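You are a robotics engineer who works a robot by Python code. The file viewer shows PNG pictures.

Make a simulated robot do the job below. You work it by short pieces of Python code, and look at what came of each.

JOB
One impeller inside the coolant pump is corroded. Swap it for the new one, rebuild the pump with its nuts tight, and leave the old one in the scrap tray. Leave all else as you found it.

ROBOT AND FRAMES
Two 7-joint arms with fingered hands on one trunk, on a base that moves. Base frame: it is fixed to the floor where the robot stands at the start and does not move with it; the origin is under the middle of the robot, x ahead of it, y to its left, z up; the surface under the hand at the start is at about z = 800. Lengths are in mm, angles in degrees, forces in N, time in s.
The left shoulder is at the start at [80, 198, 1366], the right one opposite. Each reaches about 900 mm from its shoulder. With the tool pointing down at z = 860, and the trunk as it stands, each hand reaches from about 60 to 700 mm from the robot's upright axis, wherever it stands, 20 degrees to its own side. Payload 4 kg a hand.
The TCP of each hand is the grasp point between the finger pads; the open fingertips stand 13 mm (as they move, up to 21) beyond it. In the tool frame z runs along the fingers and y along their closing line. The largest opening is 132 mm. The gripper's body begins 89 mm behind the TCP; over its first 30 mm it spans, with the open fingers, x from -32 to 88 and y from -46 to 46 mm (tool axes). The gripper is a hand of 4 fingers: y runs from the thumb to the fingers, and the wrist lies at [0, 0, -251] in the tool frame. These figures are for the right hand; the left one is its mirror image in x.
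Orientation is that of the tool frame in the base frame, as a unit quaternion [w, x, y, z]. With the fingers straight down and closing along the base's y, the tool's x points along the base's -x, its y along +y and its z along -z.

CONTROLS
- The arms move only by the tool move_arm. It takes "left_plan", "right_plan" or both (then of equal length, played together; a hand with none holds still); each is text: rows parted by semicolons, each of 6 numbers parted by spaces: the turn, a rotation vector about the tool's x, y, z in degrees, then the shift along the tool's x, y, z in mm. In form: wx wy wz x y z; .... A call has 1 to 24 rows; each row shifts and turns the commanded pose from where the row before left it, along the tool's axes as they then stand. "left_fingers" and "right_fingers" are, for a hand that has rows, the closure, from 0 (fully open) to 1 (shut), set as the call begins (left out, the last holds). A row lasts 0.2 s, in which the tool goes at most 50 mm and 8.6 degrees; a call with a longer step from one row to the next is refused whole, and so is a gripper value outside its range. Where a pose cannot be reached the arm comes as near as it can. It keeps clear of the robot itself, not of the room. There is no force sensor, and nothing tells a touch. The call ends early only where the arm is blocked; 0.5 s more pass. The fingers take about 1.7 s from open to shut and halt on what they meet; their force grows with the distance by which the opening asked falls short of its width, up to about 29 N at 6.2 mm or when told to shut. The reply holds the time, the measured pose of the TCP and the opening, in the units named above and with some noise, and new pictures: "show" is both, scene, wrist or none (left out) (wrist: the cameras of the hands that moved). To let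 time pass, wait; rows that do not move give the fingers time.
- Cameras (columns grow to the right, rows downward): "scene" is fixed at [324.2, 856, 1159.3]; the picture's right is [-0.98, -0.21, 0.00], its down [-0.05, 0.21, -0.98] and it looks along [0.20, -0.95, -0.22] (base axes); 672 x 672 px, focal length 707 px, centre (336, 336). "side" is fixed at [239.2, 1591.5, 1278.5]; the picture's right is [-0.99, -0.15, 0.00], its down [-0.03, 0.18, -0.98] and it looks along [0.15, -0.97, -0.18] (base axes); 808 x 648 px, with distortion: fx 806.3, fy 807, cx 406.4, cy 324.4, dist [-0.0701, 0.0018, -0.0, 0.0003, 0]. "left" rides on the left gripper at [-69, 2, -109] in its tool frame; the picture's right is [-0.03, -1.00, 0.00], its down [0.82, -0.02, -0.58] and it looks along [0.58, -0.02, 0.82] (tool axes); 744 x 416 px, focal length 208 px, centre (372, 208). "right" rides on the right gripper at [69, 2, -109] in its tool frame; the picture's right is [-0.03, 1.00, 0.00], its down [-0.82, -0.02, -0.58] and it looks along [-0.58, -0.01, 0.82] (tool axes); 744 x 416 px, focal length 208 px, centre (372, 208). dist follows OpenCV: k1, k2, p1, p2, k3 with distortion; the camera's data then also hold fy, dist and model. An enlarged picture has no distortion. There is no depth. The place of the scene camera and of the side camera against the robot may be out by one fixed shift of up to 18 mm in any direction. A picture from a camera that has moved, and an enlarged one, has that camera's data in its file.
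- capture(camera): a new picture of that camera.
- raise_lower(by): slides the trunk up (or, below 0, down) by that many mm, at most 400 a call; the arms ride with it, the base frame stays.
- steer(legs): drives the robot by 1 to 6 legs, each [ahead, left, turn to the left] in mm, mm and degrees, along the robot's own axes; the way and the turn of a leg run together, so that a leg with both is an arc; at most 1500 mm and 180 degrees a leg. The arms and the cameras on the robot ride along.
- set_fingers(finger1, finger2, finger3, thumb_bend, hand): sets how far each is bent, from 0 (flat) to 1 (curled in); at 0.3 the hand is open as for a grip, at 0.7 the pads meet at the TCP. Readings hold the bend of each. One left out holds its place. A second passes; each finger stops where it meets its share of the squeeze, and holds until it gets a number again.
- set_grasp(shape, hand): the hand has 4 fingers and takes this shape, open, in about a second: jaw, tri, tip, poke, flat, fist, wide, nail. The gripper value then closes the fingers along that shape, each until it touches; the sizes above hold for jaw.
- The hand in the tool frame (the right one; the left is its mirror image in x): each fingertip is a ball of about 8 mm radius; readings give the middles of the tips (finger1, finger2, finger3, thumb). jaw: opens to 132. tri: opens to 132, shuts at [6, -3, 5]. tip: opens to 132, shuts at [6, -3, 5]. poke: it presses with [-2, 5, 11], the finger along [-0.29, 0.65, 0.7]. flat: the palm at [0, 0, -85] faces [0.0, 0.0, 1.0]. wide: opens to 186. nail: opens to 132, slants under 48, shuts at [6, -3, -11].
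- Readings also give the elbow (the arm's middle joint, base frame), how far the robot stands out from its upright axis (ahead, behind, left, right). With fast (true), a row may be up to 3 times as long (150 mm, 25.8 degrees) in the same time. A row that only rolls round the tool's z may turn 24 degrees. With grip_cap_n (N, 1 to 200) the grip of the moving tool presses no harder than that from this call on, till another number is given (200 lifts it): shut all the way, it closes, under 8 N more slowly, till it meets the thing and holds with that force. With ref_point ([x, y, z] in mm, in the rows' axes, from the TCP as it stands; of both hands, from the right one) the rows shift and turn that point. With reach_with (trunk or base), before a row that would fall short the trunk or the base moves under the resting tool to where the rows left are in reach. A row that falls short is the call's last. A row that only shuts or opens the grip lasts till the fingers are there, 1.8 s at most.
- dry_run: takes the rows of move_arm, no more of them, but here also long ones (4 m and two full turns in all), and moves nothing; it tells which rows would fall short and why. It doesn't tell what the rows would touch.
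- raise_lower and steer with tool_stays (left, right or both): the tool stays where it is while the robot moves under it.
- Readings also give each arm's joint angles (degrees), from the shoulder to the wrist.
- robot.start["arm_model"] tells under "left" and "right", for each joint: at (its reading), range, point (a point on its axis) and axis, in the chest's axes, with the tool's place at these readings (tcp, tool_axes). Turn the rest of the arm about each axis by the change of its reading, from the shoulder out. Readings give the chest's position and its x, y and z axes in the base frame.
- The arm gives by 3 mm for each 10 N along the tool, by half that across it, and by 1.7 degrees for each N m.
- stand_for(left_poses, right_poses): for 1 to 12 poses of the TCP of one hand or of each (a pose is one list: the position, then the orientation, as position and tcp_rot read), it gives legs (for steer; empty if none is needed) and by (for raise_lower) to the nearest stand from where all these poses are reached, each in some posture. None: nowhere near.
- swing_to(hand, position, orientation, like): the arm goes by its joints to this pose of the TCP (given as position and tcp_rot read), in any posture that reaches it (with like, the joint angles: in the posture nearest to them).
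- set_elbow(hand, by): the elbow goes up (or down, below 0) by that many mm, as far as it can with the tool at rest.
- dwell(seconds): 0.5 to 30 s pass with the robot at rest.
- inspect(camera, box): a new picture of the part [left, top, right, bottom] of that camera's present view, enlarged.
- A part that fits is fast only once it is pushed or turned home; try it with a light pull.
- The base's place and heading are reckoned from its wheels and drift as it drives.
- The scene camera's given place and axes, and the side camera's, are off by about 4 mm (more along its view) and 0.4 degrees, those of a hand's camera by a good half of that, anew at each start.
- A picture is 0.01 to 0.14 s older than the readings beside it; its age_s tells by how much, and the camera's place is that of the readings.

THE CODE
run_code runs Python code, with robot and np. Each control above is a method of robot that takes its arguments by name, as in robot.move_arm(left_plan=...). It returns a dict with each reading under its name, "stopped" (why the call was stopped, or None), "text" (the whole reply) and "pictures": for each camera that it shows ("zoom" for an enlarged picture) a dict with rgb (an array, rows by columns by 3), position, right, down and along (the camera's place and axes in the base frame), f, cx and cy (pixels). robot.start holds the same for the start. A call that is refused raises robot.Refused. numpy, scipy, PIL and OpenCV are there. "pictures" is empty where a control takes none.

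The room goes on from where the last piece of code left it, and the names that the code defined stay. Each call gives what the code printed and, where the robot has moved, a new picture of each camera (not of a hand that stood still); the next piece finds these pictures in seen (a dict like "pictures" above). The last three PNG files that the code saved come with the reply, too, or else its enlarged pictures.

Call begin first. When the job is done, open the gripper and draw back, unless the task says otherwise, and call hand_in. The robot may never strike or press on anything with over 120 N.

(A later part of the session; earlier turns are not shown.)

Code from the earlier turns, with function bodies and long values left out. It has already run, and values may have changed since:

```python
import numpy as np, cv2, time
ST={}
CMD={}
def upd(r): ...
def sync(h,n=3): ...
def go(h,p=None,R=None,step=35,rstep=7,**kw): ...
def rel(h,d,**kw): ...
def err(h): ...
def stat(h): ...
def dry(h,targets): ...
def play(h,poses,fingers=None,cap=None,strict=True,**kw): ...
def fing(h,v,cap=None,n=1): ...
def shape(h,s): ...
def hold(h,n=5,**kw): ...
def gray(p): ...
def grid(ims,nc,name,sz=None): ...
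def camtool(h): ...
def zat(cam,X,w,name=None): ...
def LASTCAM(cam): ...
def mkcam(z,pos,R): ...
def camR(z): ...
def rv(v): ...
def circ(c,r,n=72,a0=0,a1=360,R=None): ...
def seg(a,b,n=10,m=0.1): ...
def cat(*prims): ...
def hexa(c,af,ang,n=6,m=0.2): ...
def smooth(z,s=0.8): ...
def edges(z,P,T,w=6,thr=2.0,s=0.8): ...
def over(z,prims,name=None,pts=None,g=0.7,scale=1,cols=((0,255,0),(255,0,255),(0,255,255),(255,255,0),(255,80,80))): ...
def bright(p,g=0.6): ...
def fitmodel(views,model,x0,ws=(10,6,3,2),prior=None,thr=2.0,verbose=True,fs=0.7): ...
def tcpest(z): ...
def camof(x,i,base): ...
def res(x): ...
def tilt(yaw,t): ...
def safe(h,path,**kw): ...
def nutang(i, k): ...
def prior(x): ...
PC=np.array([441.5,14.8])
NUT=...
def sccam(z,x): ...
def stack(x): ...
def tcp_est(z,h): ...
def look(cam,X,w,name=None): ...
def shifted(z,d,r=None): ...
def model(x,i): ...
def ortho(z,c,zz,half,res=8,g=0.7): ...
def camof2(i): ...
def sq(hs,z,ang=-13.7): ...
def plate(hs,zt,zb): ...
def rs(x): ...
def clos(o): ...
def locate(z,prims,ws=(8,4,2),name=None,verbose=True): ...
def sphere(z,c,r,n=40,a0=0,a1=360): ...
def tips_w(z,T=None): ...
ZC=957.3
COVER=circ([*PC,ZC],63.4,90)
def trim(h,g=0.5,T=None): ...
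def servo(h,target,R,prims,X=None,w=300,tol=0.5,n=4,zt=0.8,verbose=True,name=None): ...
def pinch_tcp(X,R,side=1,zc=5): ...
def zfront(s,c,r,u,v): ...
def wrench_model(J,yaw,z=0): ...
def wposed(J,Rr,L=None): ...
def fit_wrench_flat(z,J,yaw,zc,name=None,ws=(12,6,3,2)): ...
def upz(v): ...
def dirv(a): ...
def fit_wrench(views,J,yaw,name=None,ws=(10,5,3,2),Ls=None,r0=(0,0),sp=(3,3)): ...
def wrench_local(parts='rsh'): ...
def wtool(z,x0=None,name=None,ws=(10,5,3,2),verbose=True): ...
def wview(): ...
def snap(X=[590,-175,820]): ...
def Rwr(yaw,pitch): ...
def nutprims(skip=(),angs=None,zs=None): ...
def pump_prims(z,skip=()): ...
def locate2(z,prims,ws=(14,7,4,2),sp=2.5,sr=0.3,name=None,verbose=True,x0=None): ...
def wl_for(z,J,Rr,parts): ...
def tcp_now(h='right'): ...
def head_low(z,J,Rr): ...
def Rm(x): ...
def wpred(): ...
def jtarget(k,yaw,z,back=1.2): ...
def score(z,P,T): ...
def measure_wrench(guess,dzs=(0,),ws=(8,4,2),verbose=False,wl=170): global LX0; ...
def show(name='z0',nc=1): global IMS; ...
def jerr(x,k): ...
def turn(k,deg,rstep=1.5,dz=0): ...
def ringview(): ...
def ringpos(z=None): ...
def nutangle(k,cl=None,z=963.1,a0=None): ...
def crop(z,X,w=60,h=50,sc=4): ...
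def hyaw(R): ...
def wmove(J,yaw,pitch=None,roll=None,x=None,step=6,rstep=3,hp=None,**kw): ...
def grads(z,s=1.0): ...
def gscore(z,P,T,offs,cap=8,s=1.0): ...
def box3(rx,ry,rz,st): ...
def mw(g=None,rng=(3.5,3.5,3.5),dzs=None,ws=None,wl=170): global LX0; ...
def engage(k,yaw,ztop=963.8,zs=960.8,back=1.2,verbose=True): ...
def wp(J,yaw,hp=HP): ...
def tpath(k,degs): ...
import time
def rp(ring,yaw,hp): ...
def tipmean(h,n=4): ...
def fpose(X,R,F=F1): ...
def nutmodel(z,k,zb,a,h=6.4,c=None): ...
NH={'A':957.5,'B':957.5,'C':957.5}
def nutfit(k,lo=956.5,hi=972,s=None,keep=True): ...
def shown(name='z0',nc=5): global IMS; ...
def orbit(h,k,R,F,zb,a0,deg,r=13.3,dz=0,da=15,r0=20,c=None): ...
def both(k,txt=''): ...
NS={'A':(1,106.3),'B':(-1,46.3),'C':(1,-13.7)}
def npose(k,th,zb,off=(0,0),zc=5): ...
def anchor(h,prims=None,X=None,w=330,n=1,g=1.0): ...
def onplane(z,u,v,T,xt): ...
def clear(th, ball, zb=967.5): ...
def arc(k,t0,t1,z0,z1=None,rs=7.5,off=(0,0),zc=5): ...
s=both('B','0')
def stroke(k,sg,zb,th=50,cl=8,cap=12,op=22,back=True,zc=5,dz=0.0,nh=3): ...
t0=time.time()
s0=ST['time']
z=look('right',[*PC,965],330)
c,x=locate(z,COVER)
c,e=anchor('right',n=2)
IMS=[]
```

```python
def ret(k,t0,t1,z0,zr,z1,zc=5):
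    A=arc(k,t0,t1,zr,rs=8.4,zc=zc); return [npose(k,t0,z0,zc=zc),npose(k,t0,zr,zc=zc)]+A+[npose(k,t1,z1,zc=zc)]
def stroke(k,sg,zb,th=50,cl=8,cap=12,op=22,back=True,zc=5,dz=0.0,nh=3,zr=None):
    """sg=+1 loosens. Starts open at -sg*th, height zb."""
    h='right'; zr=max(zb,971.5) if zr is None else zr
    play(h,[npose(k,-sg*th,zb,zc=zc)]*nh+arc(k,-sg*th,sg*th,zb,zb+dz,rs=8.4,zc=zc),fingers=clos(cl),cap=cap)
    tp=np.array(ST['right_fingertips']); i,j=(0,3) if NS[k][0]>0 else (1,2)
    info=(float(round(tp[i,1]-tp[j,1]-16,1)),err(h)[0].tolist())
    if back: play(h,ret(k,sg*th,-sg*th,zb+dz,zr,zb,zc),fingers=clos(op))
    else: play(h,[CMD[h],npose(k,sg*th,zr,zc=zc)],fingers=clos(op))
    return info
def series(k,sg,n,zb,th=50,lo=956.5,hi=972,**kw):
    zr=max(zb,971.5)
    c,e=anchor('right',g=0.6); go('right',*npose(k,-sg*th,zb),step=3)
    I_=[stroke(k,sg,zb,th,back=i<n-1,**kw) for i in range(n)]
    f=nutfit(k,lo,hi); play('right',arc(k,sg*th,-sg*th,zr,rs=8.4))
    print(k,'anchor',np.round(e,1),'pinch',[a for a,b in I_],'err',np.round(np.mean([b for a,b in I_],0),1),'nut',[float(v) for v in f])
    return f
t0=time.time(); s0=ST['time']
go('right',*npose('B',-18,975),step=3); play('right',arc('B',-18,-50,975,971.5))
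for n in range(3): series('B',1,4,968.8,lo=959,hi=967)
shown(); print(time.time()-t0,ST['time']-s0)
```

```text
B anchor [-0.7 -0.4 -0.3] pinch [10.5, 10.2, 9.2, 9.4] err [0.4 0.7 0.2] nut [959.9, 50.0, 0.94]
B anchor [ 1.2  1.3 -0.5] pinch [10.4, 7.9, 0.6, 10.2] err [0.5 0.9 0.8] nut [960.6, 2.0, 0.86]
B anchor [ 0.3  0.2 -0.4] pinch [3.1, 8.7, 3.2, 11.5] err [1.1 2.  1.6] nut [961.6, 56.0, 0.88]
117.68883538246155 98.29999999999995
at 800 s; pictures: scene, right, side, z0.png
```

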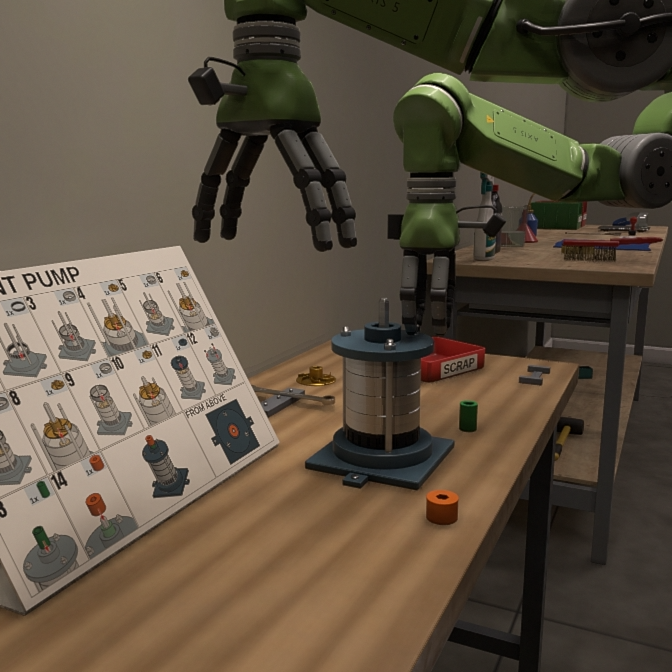

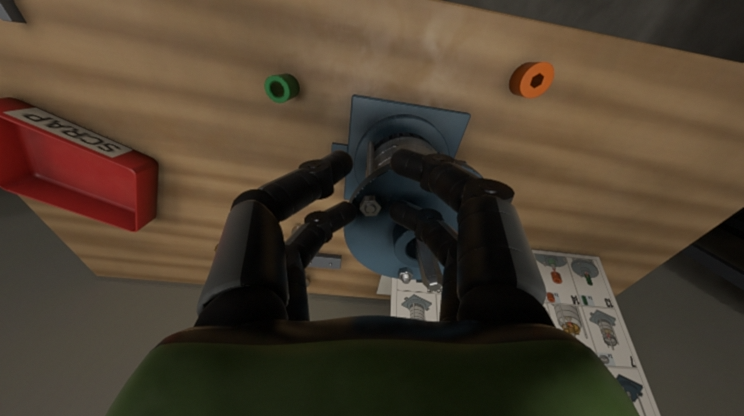

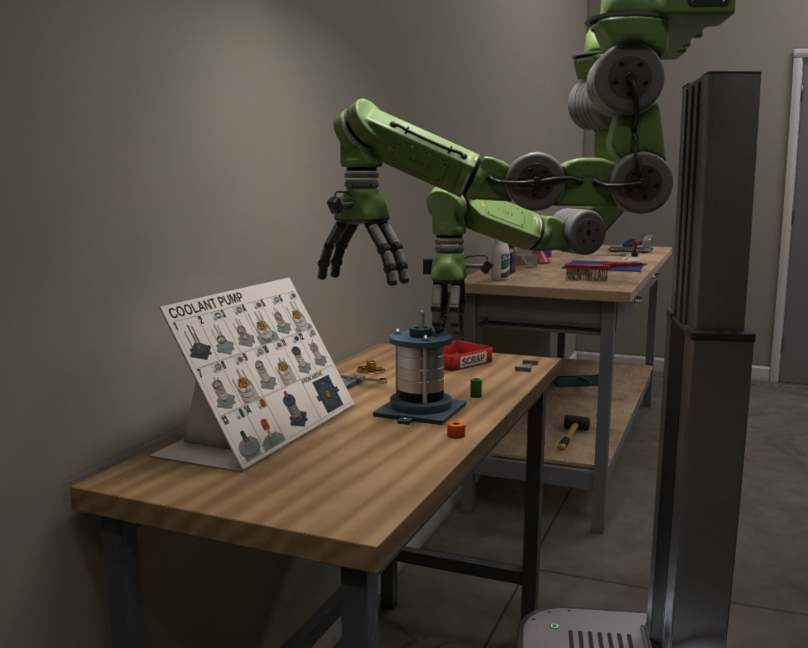

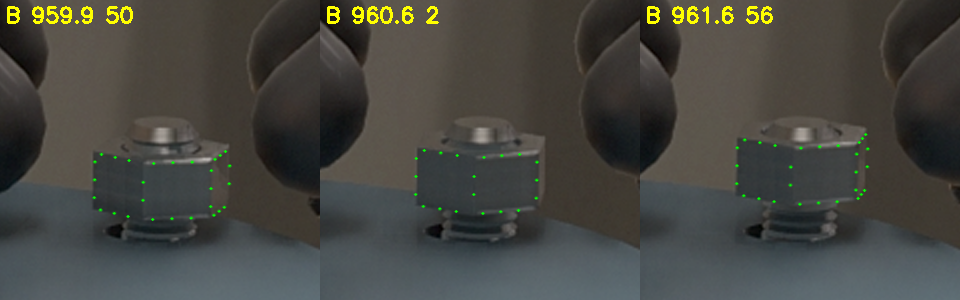

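```python
def rview(k,txt='',zb=968,w=110):
    z=look('right',[*NUT[k],zb],w); im=np.ascontiguousarray(bright(z,0.55)[:,122:622]); cv2.putText(im,txt,(5,22),0,0.7,(255,255,0),2)
    s=look('scene',[*NUT[k],966],112); a=crop(s,[*NUT[k],968],125,75,2); IMS.append(np.vstack([im,a])); return z
IMS=[]; k='B'
c,e=anchor('right',g=0.6); go('right',*npose(k,-50,968.3),step=3); rview(k,'open')
fing('right',clos(8),cap=12,n=3); print(ST['right_fingertips'],err('right')); rview(k,'shut')
for a,b in((-50,-17),(-17,17),(17,50)):
    play('right',arc(k,a,b,968.3,rs=8.4)); print(ST['right_fingertips'],err('right')); rview(k,str(b))
play('right',[CMD['right'],npose(k,50,971.5)],fingers=clos(22)); rview(k,'open'); print(nutfit(k,960,968,keep=False))
play('right',arc(k,50,-50,971.5,rs=8.4))
grid(IMS,3,'z0'); IMS=[]
```

```text
[[18.7, 11.6, 5.1], [-18.6, 13.9, 5.1], [-18.1, -14.3, 5.9], [18.1, -12.6, 4.9]] (array([1.18, 0.02, 0.4 ]), array([-0.24, -0.45,  0.03]))
[[18.7, 11.6, 5.1], [-17.7, 12.8, 4.5], [-18.3, -11.5, 5.0], [18.1, -12.6, 4.9]] (array([ 1.42,  0.59, -0.5 ]), array([0.  , 0.  , 0.25]))
[[18.7, 11.6, 5.1], [-18.5, 12.0, 5.7], [-18.0, -12.8, 5.1], [18.1, -12.6, 4.9]] (array([-0.69, -0.33,  2.  ]), array([ 0.12, -0.2 ,  0.3 ]))
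[[18.7, 11.6, 5.1], [-18.0, 11.5, 4.8], [-18.0, -12.8, 5.1], [18.1, -12.6, 4.9]] (array([ 0.55, -0.62,  0.5 ]), array([-0.22, -0.42,  0.19]))
(np.float64(961.9), np.float64(8.0), 0.88)
at 811 s; pictures: scene, side, z0.png
```

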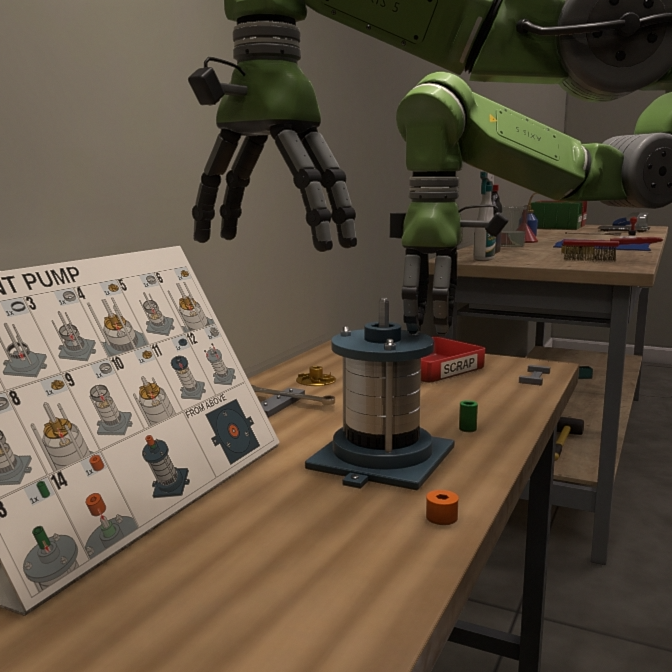

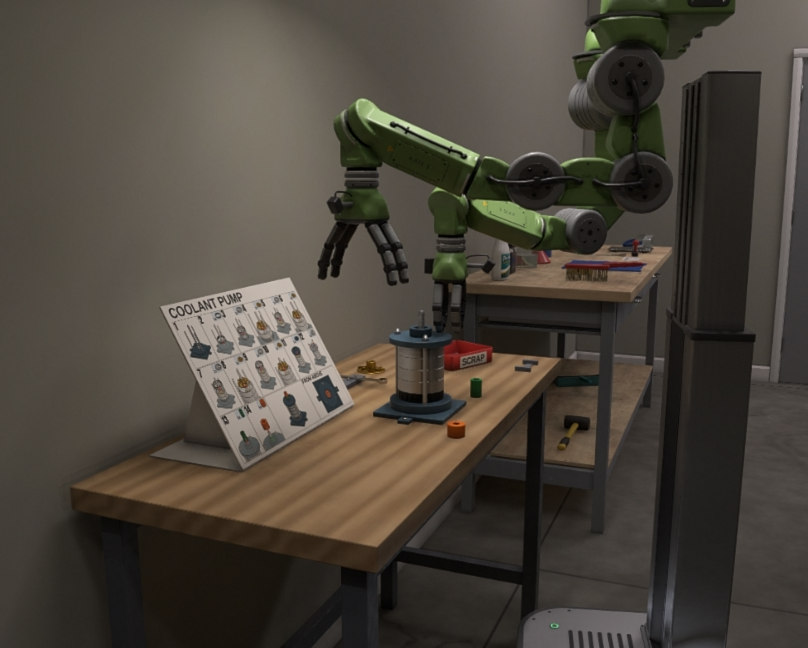

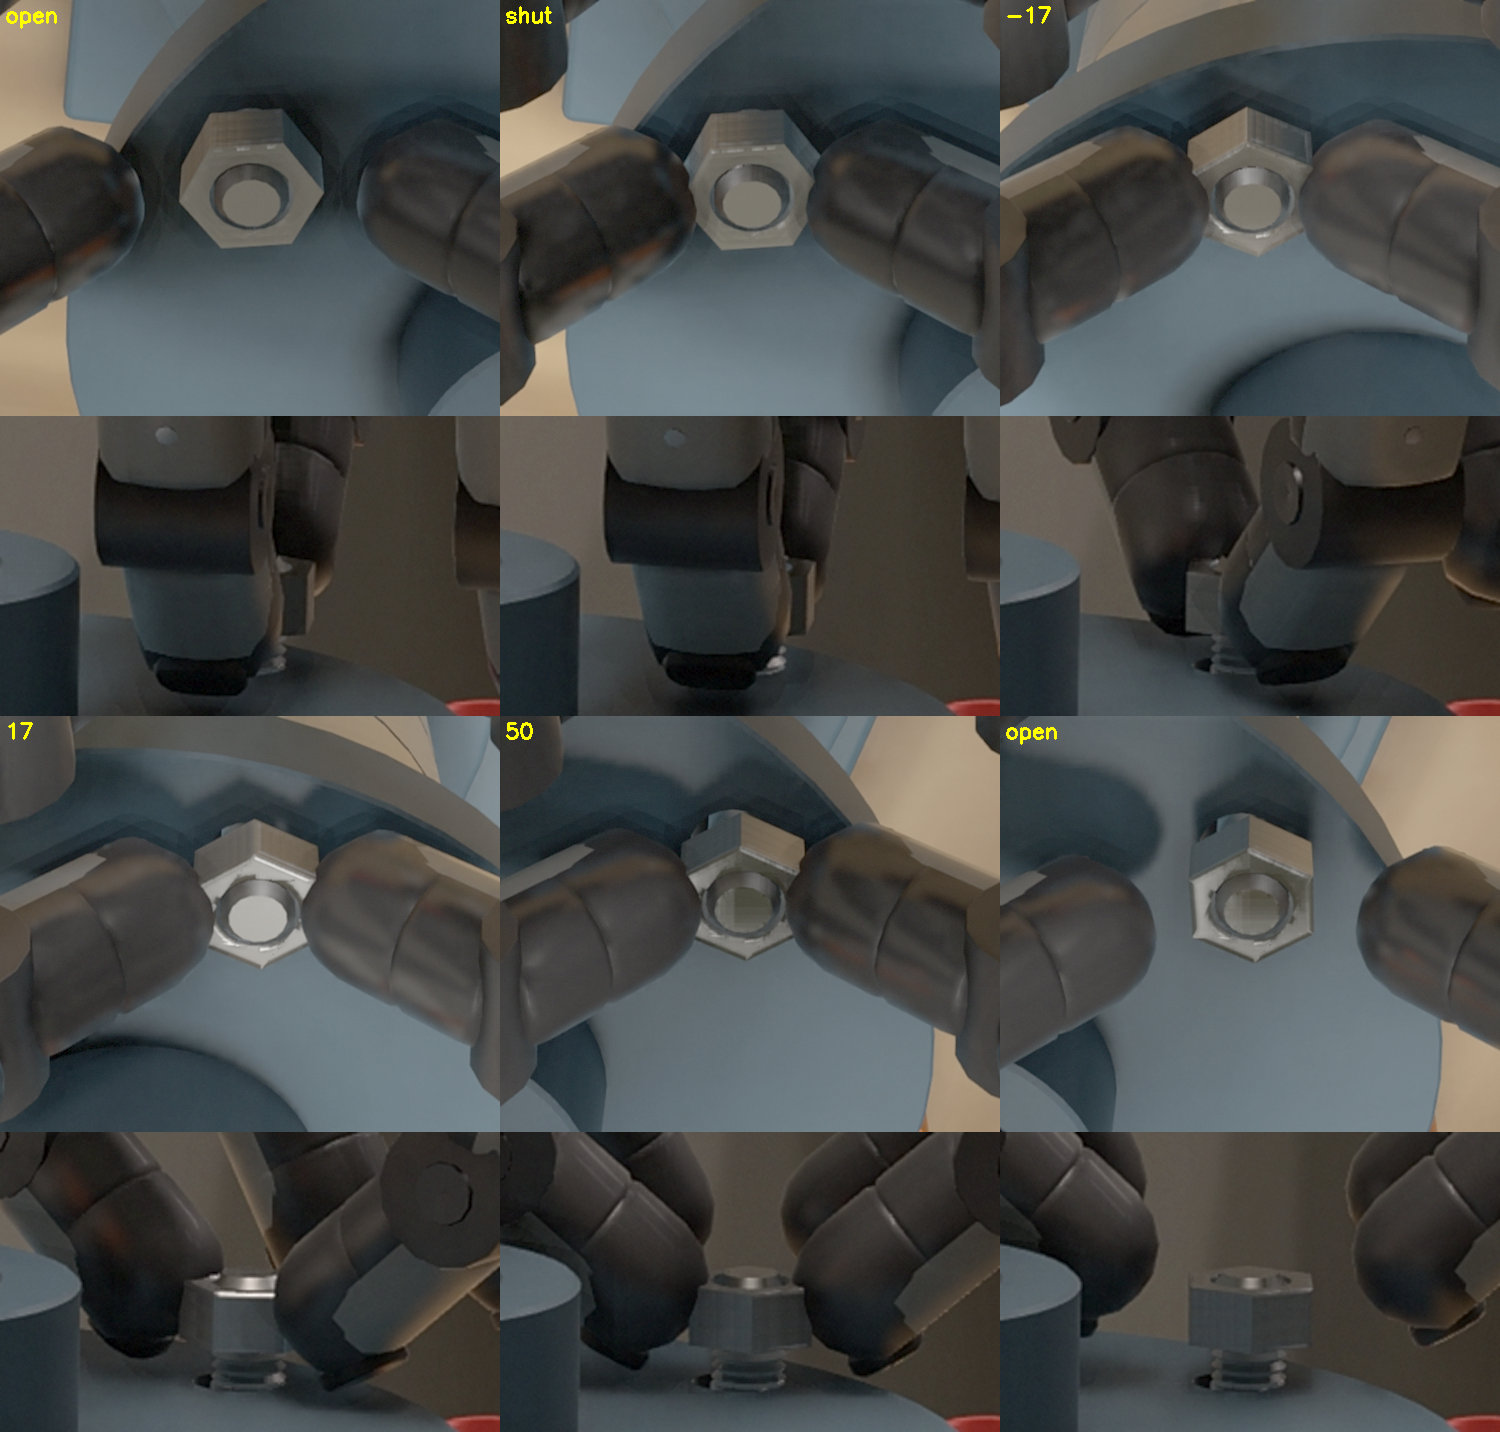

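```python
IMS=[]
go('right',*npose('B',-53,971.5))
while NH['B']<964.3:
    n=int(np.clip((965.2-NH['B'])/0.42,1,4))
    series('B',1,n,max(968.4,NH['B']+4.0),th=53,lo=NH['B']-0.5,hi=NH['B']+3,cl=7,cap=16)
shown()
```

```text
B anchor [-0.1 -0.3  0.7] pinch [9.1, 6.3, 8.1, 9.4] err [ 0.7 -0.  -0.4] nut [961.8, 10.0, 0.92]
B anchor [0.4 1.  0.4] pinch [7.6, 9.1, 6.8, 7.6] err [ 1.3  1.2 -0.5] nut [961.9, 6.0, 0.85]
B anchor [ 1.   1.9 -0.2] pinch [9.9, 7.2, 6.6, 9.9] err [ 1.4  0.7 -0.2] nut [961.7, 8.0, 0.89]
B anchor [ 0.9  0.6 -0.4] pinch [7.5, 7.2, 10.1, 0.6] err [1.  2.2 1. ] nut [962.0, 56.0, 0.88]
B anchor [1.9 2.2 0. ] pinch [8.8, 6.0, 9.8, 7.6] err [2.1 1.5 0.4] nut [962.1, 14.0, 0.9]
B anchor [ 1.8  1.5 -0.8] pinch [7.1, 1.3, 6.2, 7.8] err [1.6 1.6 0.8] nut [961.8, 12.0, 0.87]
B anchor [0.8 1.2 0.6] pinch [7.1, 5.9, 7.2, 7.6] err [2.1 1.5 0.3] nut [961.9, 14.0, 0.93]
B anchor [ 1.5  1.7 -0.3] pinch [6.9, 8.6, 7.3, 6.7] err [1.1 1.4 0.3] nut [961.9, 10.0, 0.91]
B anchor [2.  2.1 0.6] pinch [7.0, 6.8, 7.9, 6.8] err [1.6 1.3 0.3] nut [961.8, 10.0, 0.89]
B anchor [ 1.3  0.5 -0.7] pinch [8.9, 7.3, 7.2, 6.7] err [1.7 1.4 0.2] nut [961.8, 10.0, 0.91]
B anchor [1.3 1.4 0.8] pinch [8.4, 8.3, 9.0, 7.1] err [ 1.1  2.  -0.4] nut [961.9, 10.0, 0.88]
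B anchor [1.4 1.7 0.6] pinch [8.0, 6.8, 6.4, 7.9] err [ 1.5  1.5 -0.2] nut [961.9, 4.0, 0.79]
B anchor [ 1.8  1.8 -0.5] pinch [6.4, 6.9, 6.3, 8.1] err [0.8 1.3 0.2] nut [961.8, 12.0, 0.88]
B anchor [ 1.7  2.3 -0.6] pinch [7.2, 10.8, 9.1, 10.7] err [1.4 0.7 0.3] nut [961.7, 14.0, 0.85]
B anchor [ 1.2  1.9 -0.8] pinch [9.1, 1.1, -0.4, 7.8] err [2.2 6.6 2.2] nut [961.8, 14.0, 0.86]
B anchor [1.4 1.5 0.8] pinch [8.8, 1.9, -0.1, 1.6] err [1.7 8.7 2.8] nut [961.7, 14.0, 0.84]
B anchor [ 2.4  1.6 -0.9] pinch [11.0, 8.8, 2.2, -5.3] err [1.2 6.  3.1] nut [961.8, 14.0, 0.85]
B anchor [0.9 0.7 0.4] pinch [0.6, 9.6, 7.4, -4.9] err [1.2 8.  2. ] nut [961.8, 14.0, 0.85]
B anchor [ 2.1  1.8 -0.3] pinch [-1.3, -0.2, -4.7, -5.1] err [0.8 9.6 3.6] nut [961.9, 14.0, 0.84]
B anchor [1.6 1.5 0.6] pinch [0.9, 9.8, -0.3, 7.9] err [1.5 7.4 2.2] nut [961.9, 8.0, 0.84]
B anchor [1.2 1.9 0.6] pinch [6.9, 7.2, 11.5, 15.4] err [1.7 2.  0.8] nut [962.0, 52.0, 0.95]
B anchor [3.2 1.5 0.7] pinch [11.2, 7.9, -2.8, -1.7] err [1.9 6.  1. ] nut [962.0, 52.0, 0.97]
B anchor [ 1.5  1.8 -0.2] pinch [9.1, -1.5, 6.9, -2.0] err [1.8 7.2 2.1] nut [962.0, 52.0, 0.96]
B anchor [ 1.5  1.7 -0.4] pinch [8.2, -3.3, -3.4, -5.4] err [ 1.5 10.2  2.9] nut [962.0, 52.0, 0.97]
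B anchor [ 0.9  0.6 -0.3] pinch [19.9, 10.8, 13.4, 8.0] err [1.8 0.3 0.4] nut [961.8, 52.0, 0.94]
B anchor [ 1.7  2.4 -0. ] pinch [-2.5, -2.2, 12.5, -2.6] err [2.7 8.6 2.8] nut [962.0, 52.0, 0.97]
B anchor [ 1.9  0.7 -0.2] pinch [22.1, 14.5, 11.5, -4.9] err [0.6 3.4 1.1] nut [962.0, 52.0, 0.99]
B anchor [0.9 1.5 0.4] pinch [-3.7, -1.5, -2.2, -1.2] err [ 1.7 11.3  3.7] nut [962.0, 52.0, 0.97]
B anchor [ 0.5  1.6 -0.1] pinch [-1.2, -5.3, -3.8, -6.1] err [ 1.6 11.   3. ] nut [962.0, 52.0, 0.97]
B anchor [0.4 3.  1.9] pinch [10.3, 9.7, 21.9, 13.1] err [ 2.5 -0.7 -0.8] nut [962.0, 58.0, 0.92]
B anchor [ 2.1  1.4 -0.8] pinch [3.0, -3.1, 10.0, -5.0] err [2.  8.8 2.7] nut [962.0, 52.0, 0.96]
B anchor [ 1.6  1.4 -0.6] pinch [-3.4, -2.8, -2.4, -2.3] err [ 3.1 11.9  3.4] nut [962.0, 52.0, 0.96]
B anchor [ 2.  -0.3 -0.1] pinch [-2.8, 8.8, 12.3, -3.6] err [2.4 6.  1.8] nut [962.0, 52.0, 0.97]
B anchor [1.9 2.  0.2] pinch [-2.7, -1.8, -3.0, -4.1] err [ 3.  11.9  3.6] nut [962.0, 52.0, 0.96]
B anchor [1.1 2.2 0.6] pinch [3.1, 11.0, -2.3, -2.3] err [2.6 6.9 3.2] nut [962.0, 58.0, 0.93]
B anchor [ 1.4  2.3 -0.5] pinch [-1.9, -1.0, 9.5, -0.9] err [3.3 9.2 3.2] nut [962.0, 52.0, 0.95]
B anchor [ 2.4  1.  -0.1] pinch [14.5, -3.7, -1.0, 8.8] err [1.9 6.5 2.3] nut [961.9, 52.0, 0.92]
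B anchor [1.3 1.3 0.4] pinch [-2.1, -4.0, 13.6, -1.6] err [1.9 7.8 2.7] nut [962.0, 52.0, 0.95]
B anchor [ 1.2  1.6 -0.7] pinch [-1.2, -1.4, -3.7, -4.1] err [ 2.  11.3  4. ] nut [962.0, 52.0, 0.97]
B anchor [2.6 1.3 0.3] pinch [-4.3, -4.5, 7.7, -0.1] err [1.3 8.2 2.8] nut [962.0, 52.0, 0.96]
B anchor [ 2.   1.7 -0.8] pinch [-4.3, -5.2, -4.1, -4.5] err [-1.3  9.8  2.8] nut [961.9, 50.0, 0.9]
B anchor [1.3 1.9 0.4] pinch [-1.7, -3.0, -3.0, -1.9] err [ 2.1 11.6  3.3] nut [962.0, 52.0, 0.97]
B anchor [ 0.8  1.9 -0.2] pinch [8.9, -2.1, -4.1, -2.7] err [0.4 8.2 2.6] nut [962.0, 52.0, 0.96]
B anchor [ 1.3  1.1 -0.6] pinch [11.1, 8.8, 10.1, 7.3] err [2.  1.2 0.4] nut [962.1, 10.0, 0.86]
B anchor [1.2 1.3 1. ] pinch [7.6, 7.1, 6.6, 7.4] err [ 2.1  1.3 -0.2] nut [961.8, 10.0, 0.92]
B anchor [1.1 0.4 0.2] pinch [7.5, 7.7, 7.2, 5.8] err [1.9 2.3 0.1] nut [961.9, 8.0, 0.83]
B anchor [3.  2.1 0.1] pinch [7.4, 5.9, 8.0, 7.3] err [ 0.6  1.2 -0.1] nut [961.8, 12.0, 0.89]
B anchor [1.1 2.7 0.8] pinch [9.1, 6.6, 6.4, 8.8] err [ 1.5  1.  -0.6] nut [961.7, 6.0, 0.88]
B anchor [ 1.8  2.  -0.2] pinch [7.9, 9.6, 7.0, 6.5] err [ 1.8  0.1 -0.2] nut [961.9, 14.0, 0.97]
B anchor [ 1.2  1.  -0.1] pinch [8.6, 6.8, 7.2, 7.3] err [ 1.4  1.2 -0.2] nut [962.1, 14.0, 0.89]
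B anchor [ 1.7  1.7 -0.7] pinch [6.9, 8.5, 6.4, 6.5] err [ 1.6  1.5 -0.2] nut [961.8, 12.0, 0.89]
B anchor [1.8 0.8 0.7] pinch [9.1, 7.9, 7.0, 10.0] err [ 1.4  2.2 -0.2] nut [962.0, 6.0, 0.84]
B anchor [1.2 1.8 0.5] pinch [7.0, 7.6, 6.7, 7.1] err [ 1.3  1.6 -0.8] nut [962.1, 14.0, 0.89]
B anchor [ 1.9  2.4 -1.5] pinch [6.9, 8.4, 7.1, 6.7] err [0.8 0.7 0.2] nut [961.9, 14.0, 0.94]
B anchor [1.9 1.1 0.3] pinch [6.8, 7.5, 6.6, 5.9] err [ 1.   1.1 -0.2] nut [961.8, 10.0, 0.9]
B anchor [ 1.7  1.3 -0.3] pinch [9.1, 8.7, 8.7, 6.1] err [1.4 1.1 0.7] nut [961.9, 4.0, 0.82]
B anchor [1.2 1.5 0.8] pinch [9.9, 9.0, 10.7, 6.1] err [1.8 1.7 0.4] nut [961.9, 2.0, 0.79]
B anchor [2.  1.9 0.5] pinch [7.6, 7.0, 7.1, 8.4] err [ 0.9  1.  -0.8] nut [961.9, 56.0, 0.87]
B anchor [ 1.3  1.9 -0.5] pinch [7.5, 7.4, 7.8, 7.3] err [ 0.9  1.  -0.4] nut [962.0, 56.0, 0.85]
B anchor [ 0.5  1.6 -0.6] pinch [7.4, 7.6, 9.3, 7.7] err [ 2.2  1.7 -0.3] nut [961.9, 10.0, 0.89]
B anchor [1.9 1.7 0.1] pinch [6.5, 9.6, 9.1, -3.3] err [1.8 3.5 0.4] nut [962.0, 52.0, 0.96]
B anchor [0.2 1.7 1. ] pinch [11.1, 9.9, 10.5, 8.9] err [ 2.3  1.8 -0.5] nut [962.1, 58.0, 0.97]
B anchor [ 2.2  1.3 -1.6] pinch [-4.2, 7.6, 7.9, 6.8] err [1.1 3.6 0.6] nut [961.9, 6.0, 0.79]
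B anchor [ 2.3  1.5 -0.1] pinch [9.4, 7.2, 7.0, 7.8] err [1.7 1.3 0.7] nut [961.8, 12.0, 0.9]
B anchor [1.6 1.6 0.5] pinch [9.0, 9.1, 6.4, 8.2] err [ 1.7  1.8 -0.2] nut [961.8, 8.0, 0.91]
B anchor [ 2.1  1.9 -0.3] pinch [8.6, 8.5, 6.6, 7.5] err [ 1.5  0.8 -0. ] nut [961.9, 4.0, 0.82]
B anchor [1.1 1.5 0.2] pinch [7.7, 7.0, 7.4, 6.7] err [1.1 0.9 0.6] nut [961.9, 10.0, 0.87]
B anchor [1.1 1.4 0.3] pinch [8.2, 6.8, 8.6, 7.3] err [ 1.6  1.9 -0.5] nut [962.1, 12.0, 0.88]
Traceback (most recent call last):
  File "code102", line 5, in <module>
    series('B',1,n,max(968.4,NH['B']+4.0),th=53,lo=NH['B']-0.5,hi=NH['B']+3,cl=7,cap=16)
    ~~~~~~^^^^^^^^^^^^^^^^^^^^^^^^^^^^^^^^^^^^^^^^^^^^^^^^^^^^^^^^^^^^^^^^^^^^^^^^^^^^^^
  File "code100", line 14, in series
    c,e=anchor('right',g=0.6); go('right',*npose(k,-sg*th,zb),step=3)
                               ~~^^^^^^^^^^^^^^^^^^^^^^^^^^^^^^^^^^^^
<run_path>.BrokenOff: this piece has run for an hour
at 3446 s; pictures: scene, right, side, 2053_zoom.png, 2063_zoom.png, 2065_zoom.png
```

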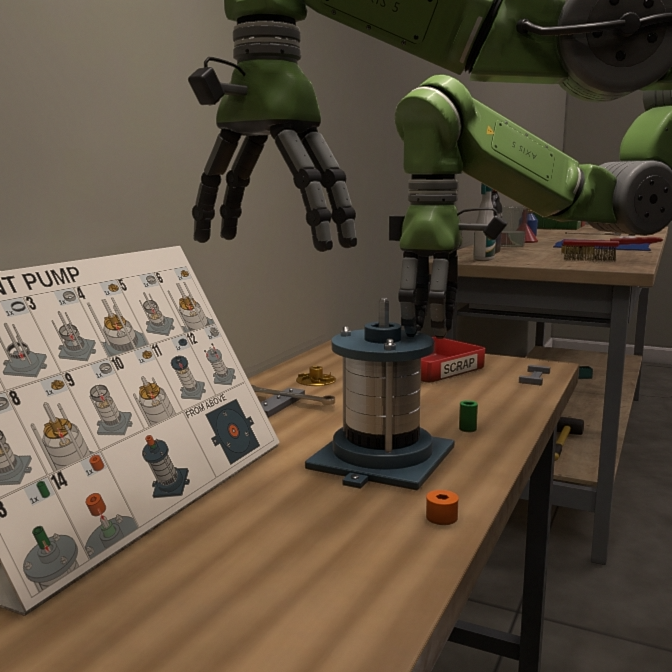

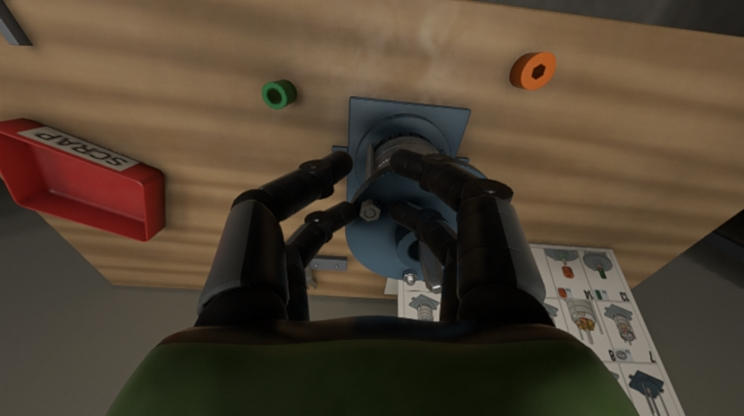

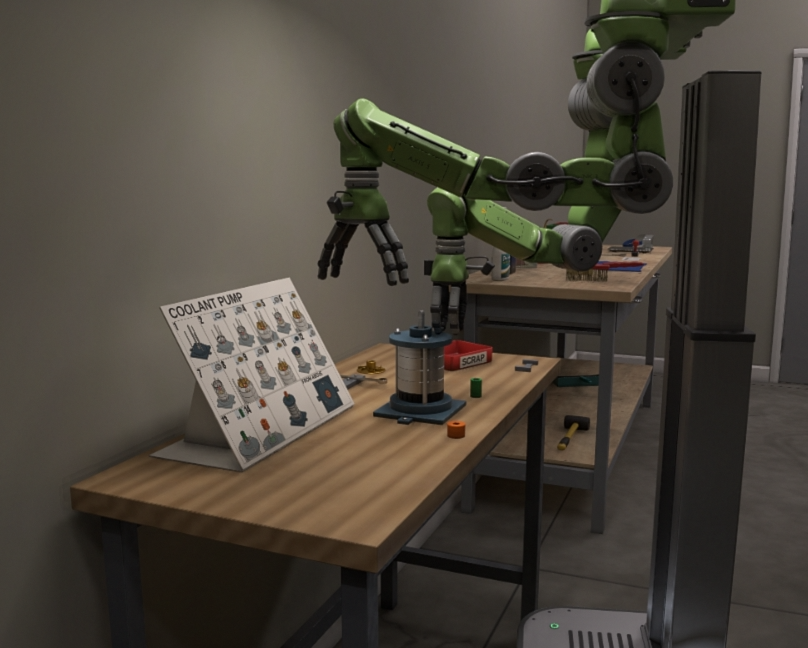

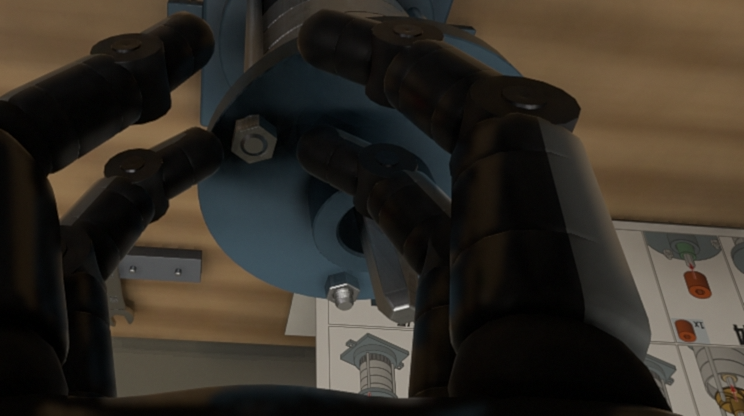

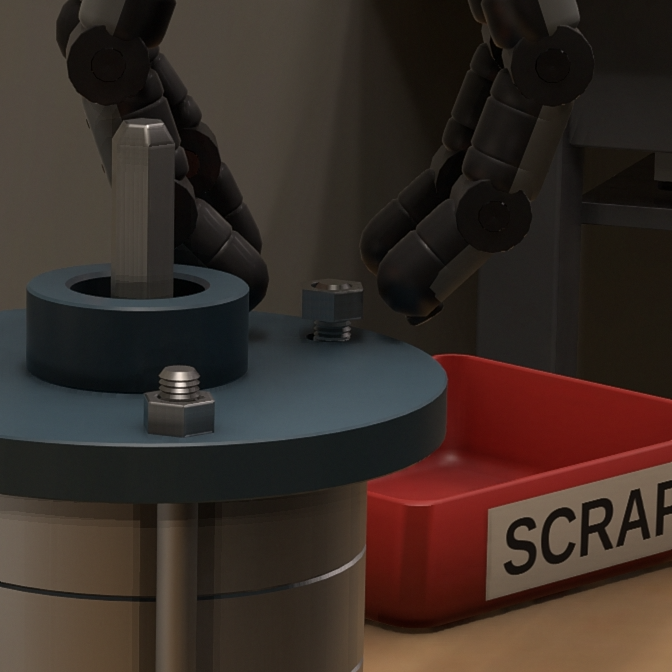

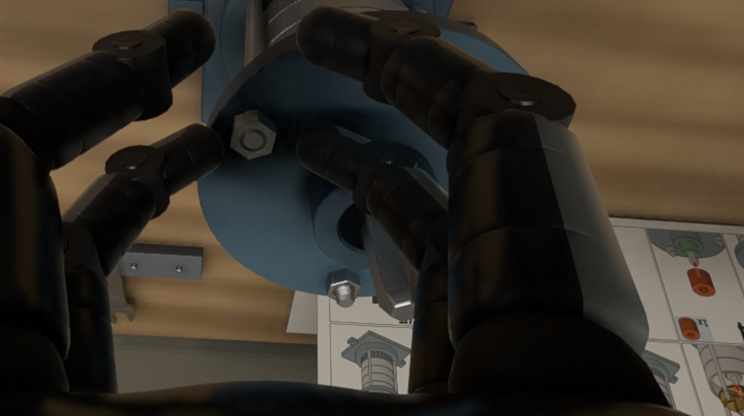

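```python
upd(robot.dwell(seconds=0.5)); sync('right',3); stat('right'); print(ST['right_fingertips'])
rel('right',[0,0,12],step=3); rel('right',[0,0,50],step=12)
go('right',*npose('B',0,1035)); hold('right',2)
s=look('scene',[*PC,965],135)
def covprims(z,d):
    v=z['position'][:2]-PC; a=np.degrees(np.arctan2(v[1],v[0])); C=PC+d
    return cat(circ([*C,ZC],63.4,90),circ([*C,ZC-11.7],63.4,30,a-60,a+60),circ([*C,974.3],22.6,24,a-70,a+70),circ([*C,ZC],22.8,20,a-60,a+60),circ([*C,974.3],14.8,24))
def fixedprims(z):
    return cat(*[circ([*NUT[k],969.0],3.0,10) for k in NUT],hexa([*PC,1009.8],6.6,SHA if 'SHA' in globals() else 16.3,2))
z=look('right',[*PC,965],200); zl=look('left',[*PC,965],190)
over(s,[covprims(s,np.zeros(2)),fixedprims(s)],'z0',scale=2); over(z,[covprims(z,np.zeros(2)),fixedprims(z)],'z1',scale=2)
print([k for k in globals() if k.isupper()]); print(ST.get('base'),[k for k in ST if 'base' in k or 'robot' in k])
print(np.array(ST['chest position']), [ (k,ST[k]) for k in ST if 'stand' in k or 'head' in k or 'place' in k])
```

```text
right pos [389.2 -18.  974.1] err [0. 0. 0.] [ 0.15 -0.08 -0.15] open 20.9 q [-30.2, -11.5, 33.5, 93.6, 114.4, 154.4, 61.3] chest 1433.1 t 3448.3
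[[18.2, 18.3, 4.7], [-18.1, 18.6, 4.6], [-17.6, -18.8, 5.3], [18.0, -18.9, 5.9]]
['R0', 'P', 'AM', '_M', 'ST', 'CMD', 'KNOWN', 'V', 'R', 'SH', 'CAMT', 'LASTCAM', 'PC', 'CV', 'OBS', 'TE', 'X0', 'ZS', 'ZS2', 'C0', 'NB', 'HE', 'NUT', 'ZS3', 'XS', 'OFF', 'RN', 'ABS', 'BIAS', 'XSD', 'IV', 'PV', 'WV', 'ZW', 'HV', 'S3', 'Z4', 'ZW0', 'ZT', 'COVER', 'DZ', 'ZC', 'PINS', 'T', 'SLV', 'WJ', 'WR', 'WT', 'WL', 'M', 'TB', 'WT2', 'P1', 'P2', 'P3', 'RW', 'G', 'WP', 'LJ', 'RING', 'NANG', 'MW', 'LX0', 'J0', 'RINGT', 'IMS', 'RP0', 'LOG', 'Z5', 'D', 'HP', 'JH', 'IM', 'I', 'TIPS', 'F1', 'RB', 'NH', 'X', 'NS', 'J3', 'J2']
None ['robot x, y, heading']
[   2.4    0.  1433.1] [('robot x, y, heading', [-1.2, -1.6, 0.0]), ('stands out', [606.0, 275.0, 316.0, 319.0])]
at 3455 s; pictures: scene, right, side, z0.png, z1.png
```

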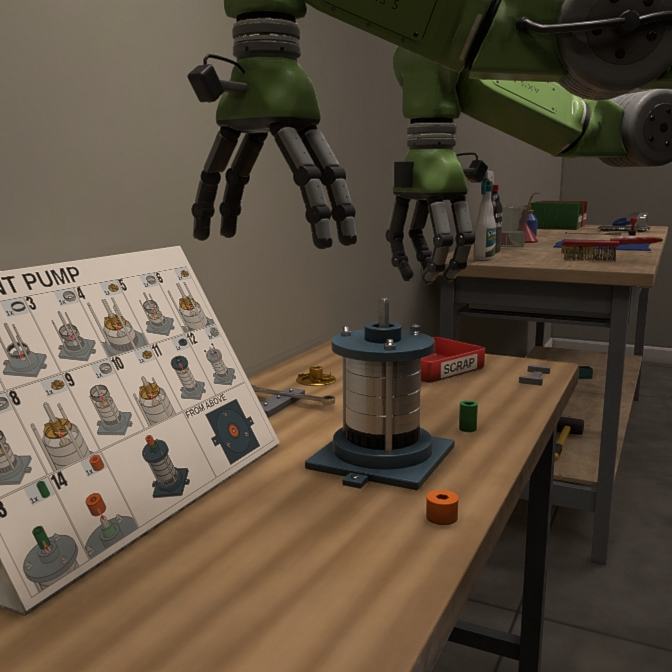

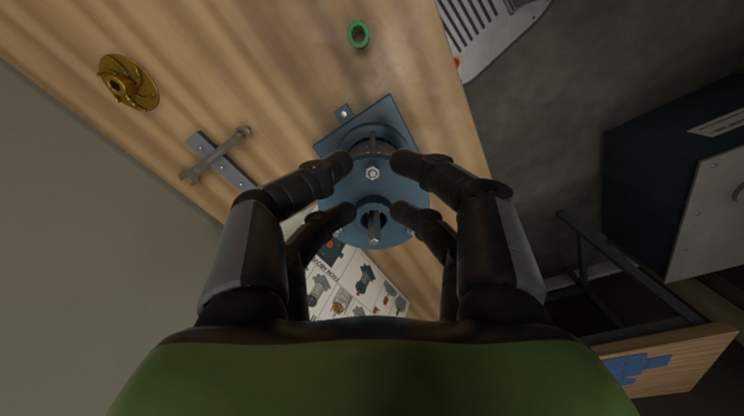

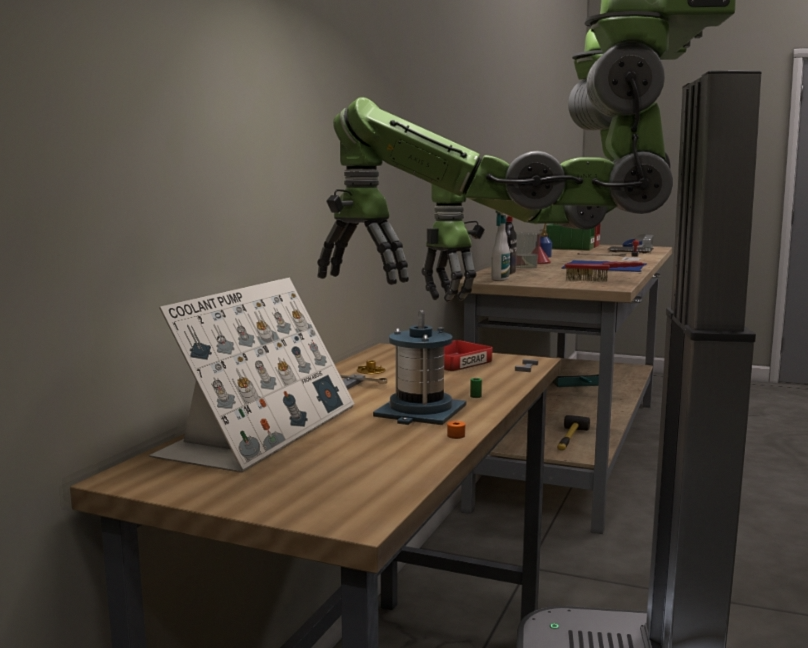

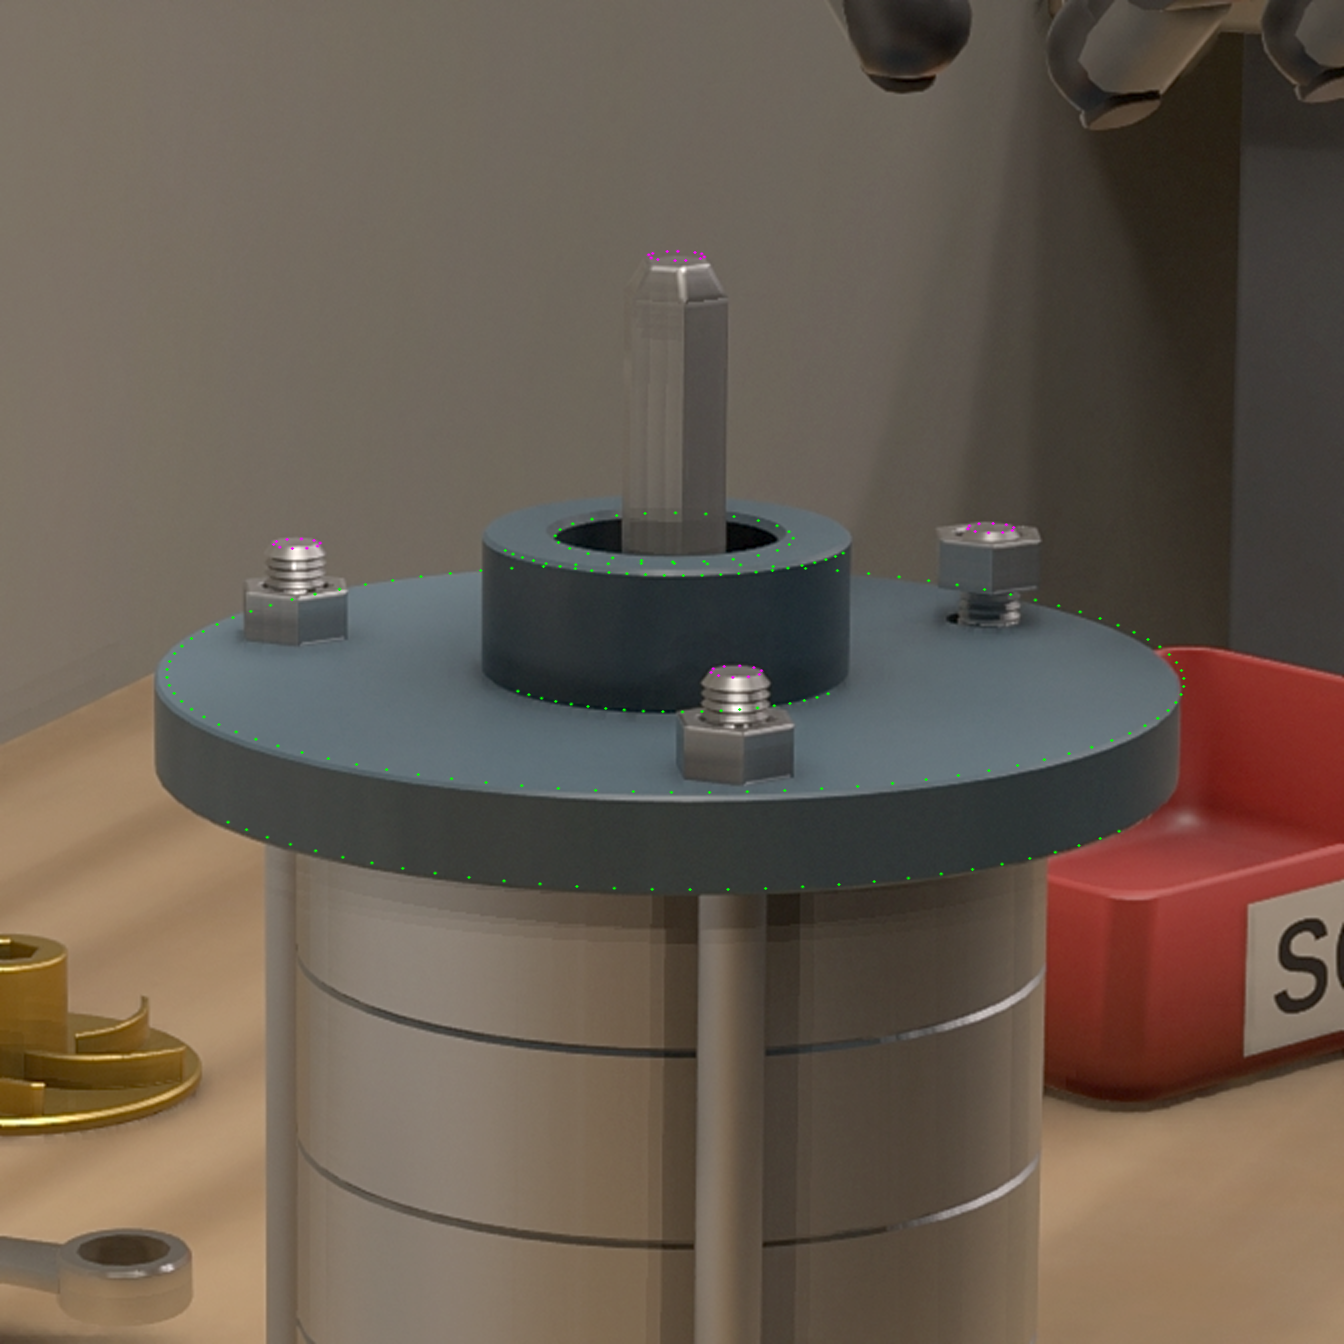

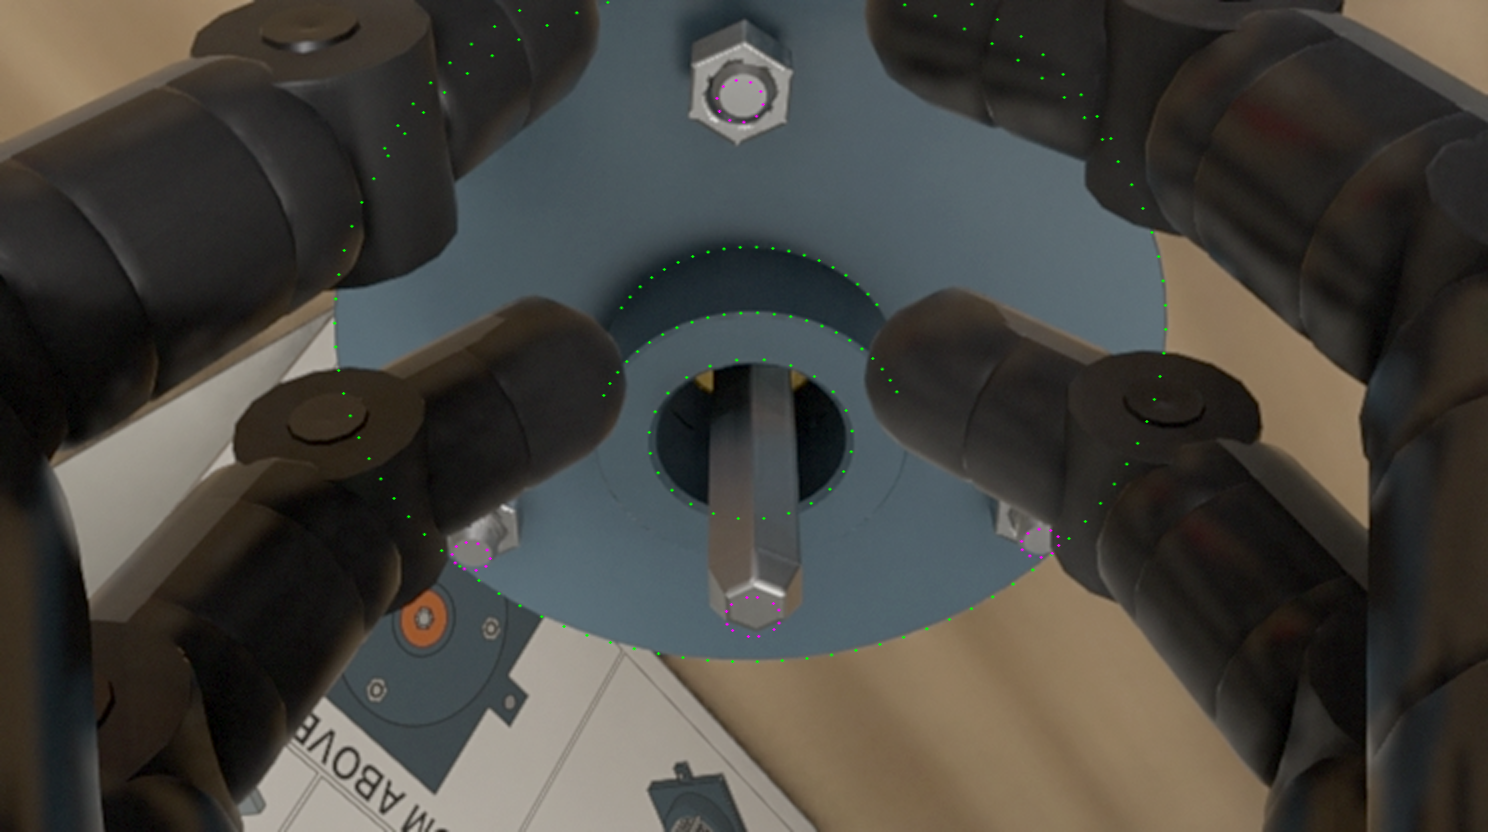

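```python
def studs(): return cat(*[circ([*NUT[k],969.0],2.9,14) for k in NUT])
def fitcover(views):
    # views[0] is the fixed scene view
    def model(x,i):
        z=views[i]
        if i>0: d=x[2+3*(i-1):5+3*(i-1)]; z=mkcam(z,z['position']+d,camR(z))
        return (z,*cat(covprims(z,x[:2]),studs(),studs(),studs()))
    return fitmodel(views,model,np.zeros(2+3*(len(views)-1)),ws=(7,4,2),prior=lambda x:x[2:]/2.0)
x=fitcover([s,z,zl]); print(x); DC=x[:2].copy()
def setcover(d):
    global COVER,DC
    DC=np.array(d,float); C=PC+DC
    COVER=cat(circ([*C,ZC],63.4,90),circ([*C,974.3],14.8,24),studs(),studs())
setcover(DC)
shape('right','nail'); fing('right',clos(24),cap=200,n=8); print(ST['right_opening'],ST['right_fingertips'])
print(nutfit('B',960,966))
```

```text
fit n 530 of 942 med 0.37 inl 0.89
[ 0.86  0.79  0.78  0.35  0.08  2.64  0.77 -0.14]
22.1 [[18.3, 19.4, -11.3], [-17.8, 19.4, -11.5], [-17.2, -19.9, -11.4], [18.2, -20.9, -11.3]]
(np.float64(962.1), np.float64(10.0), 0.94)
at 3459 s; pictures: scene, side, 2082_zoom.png
```

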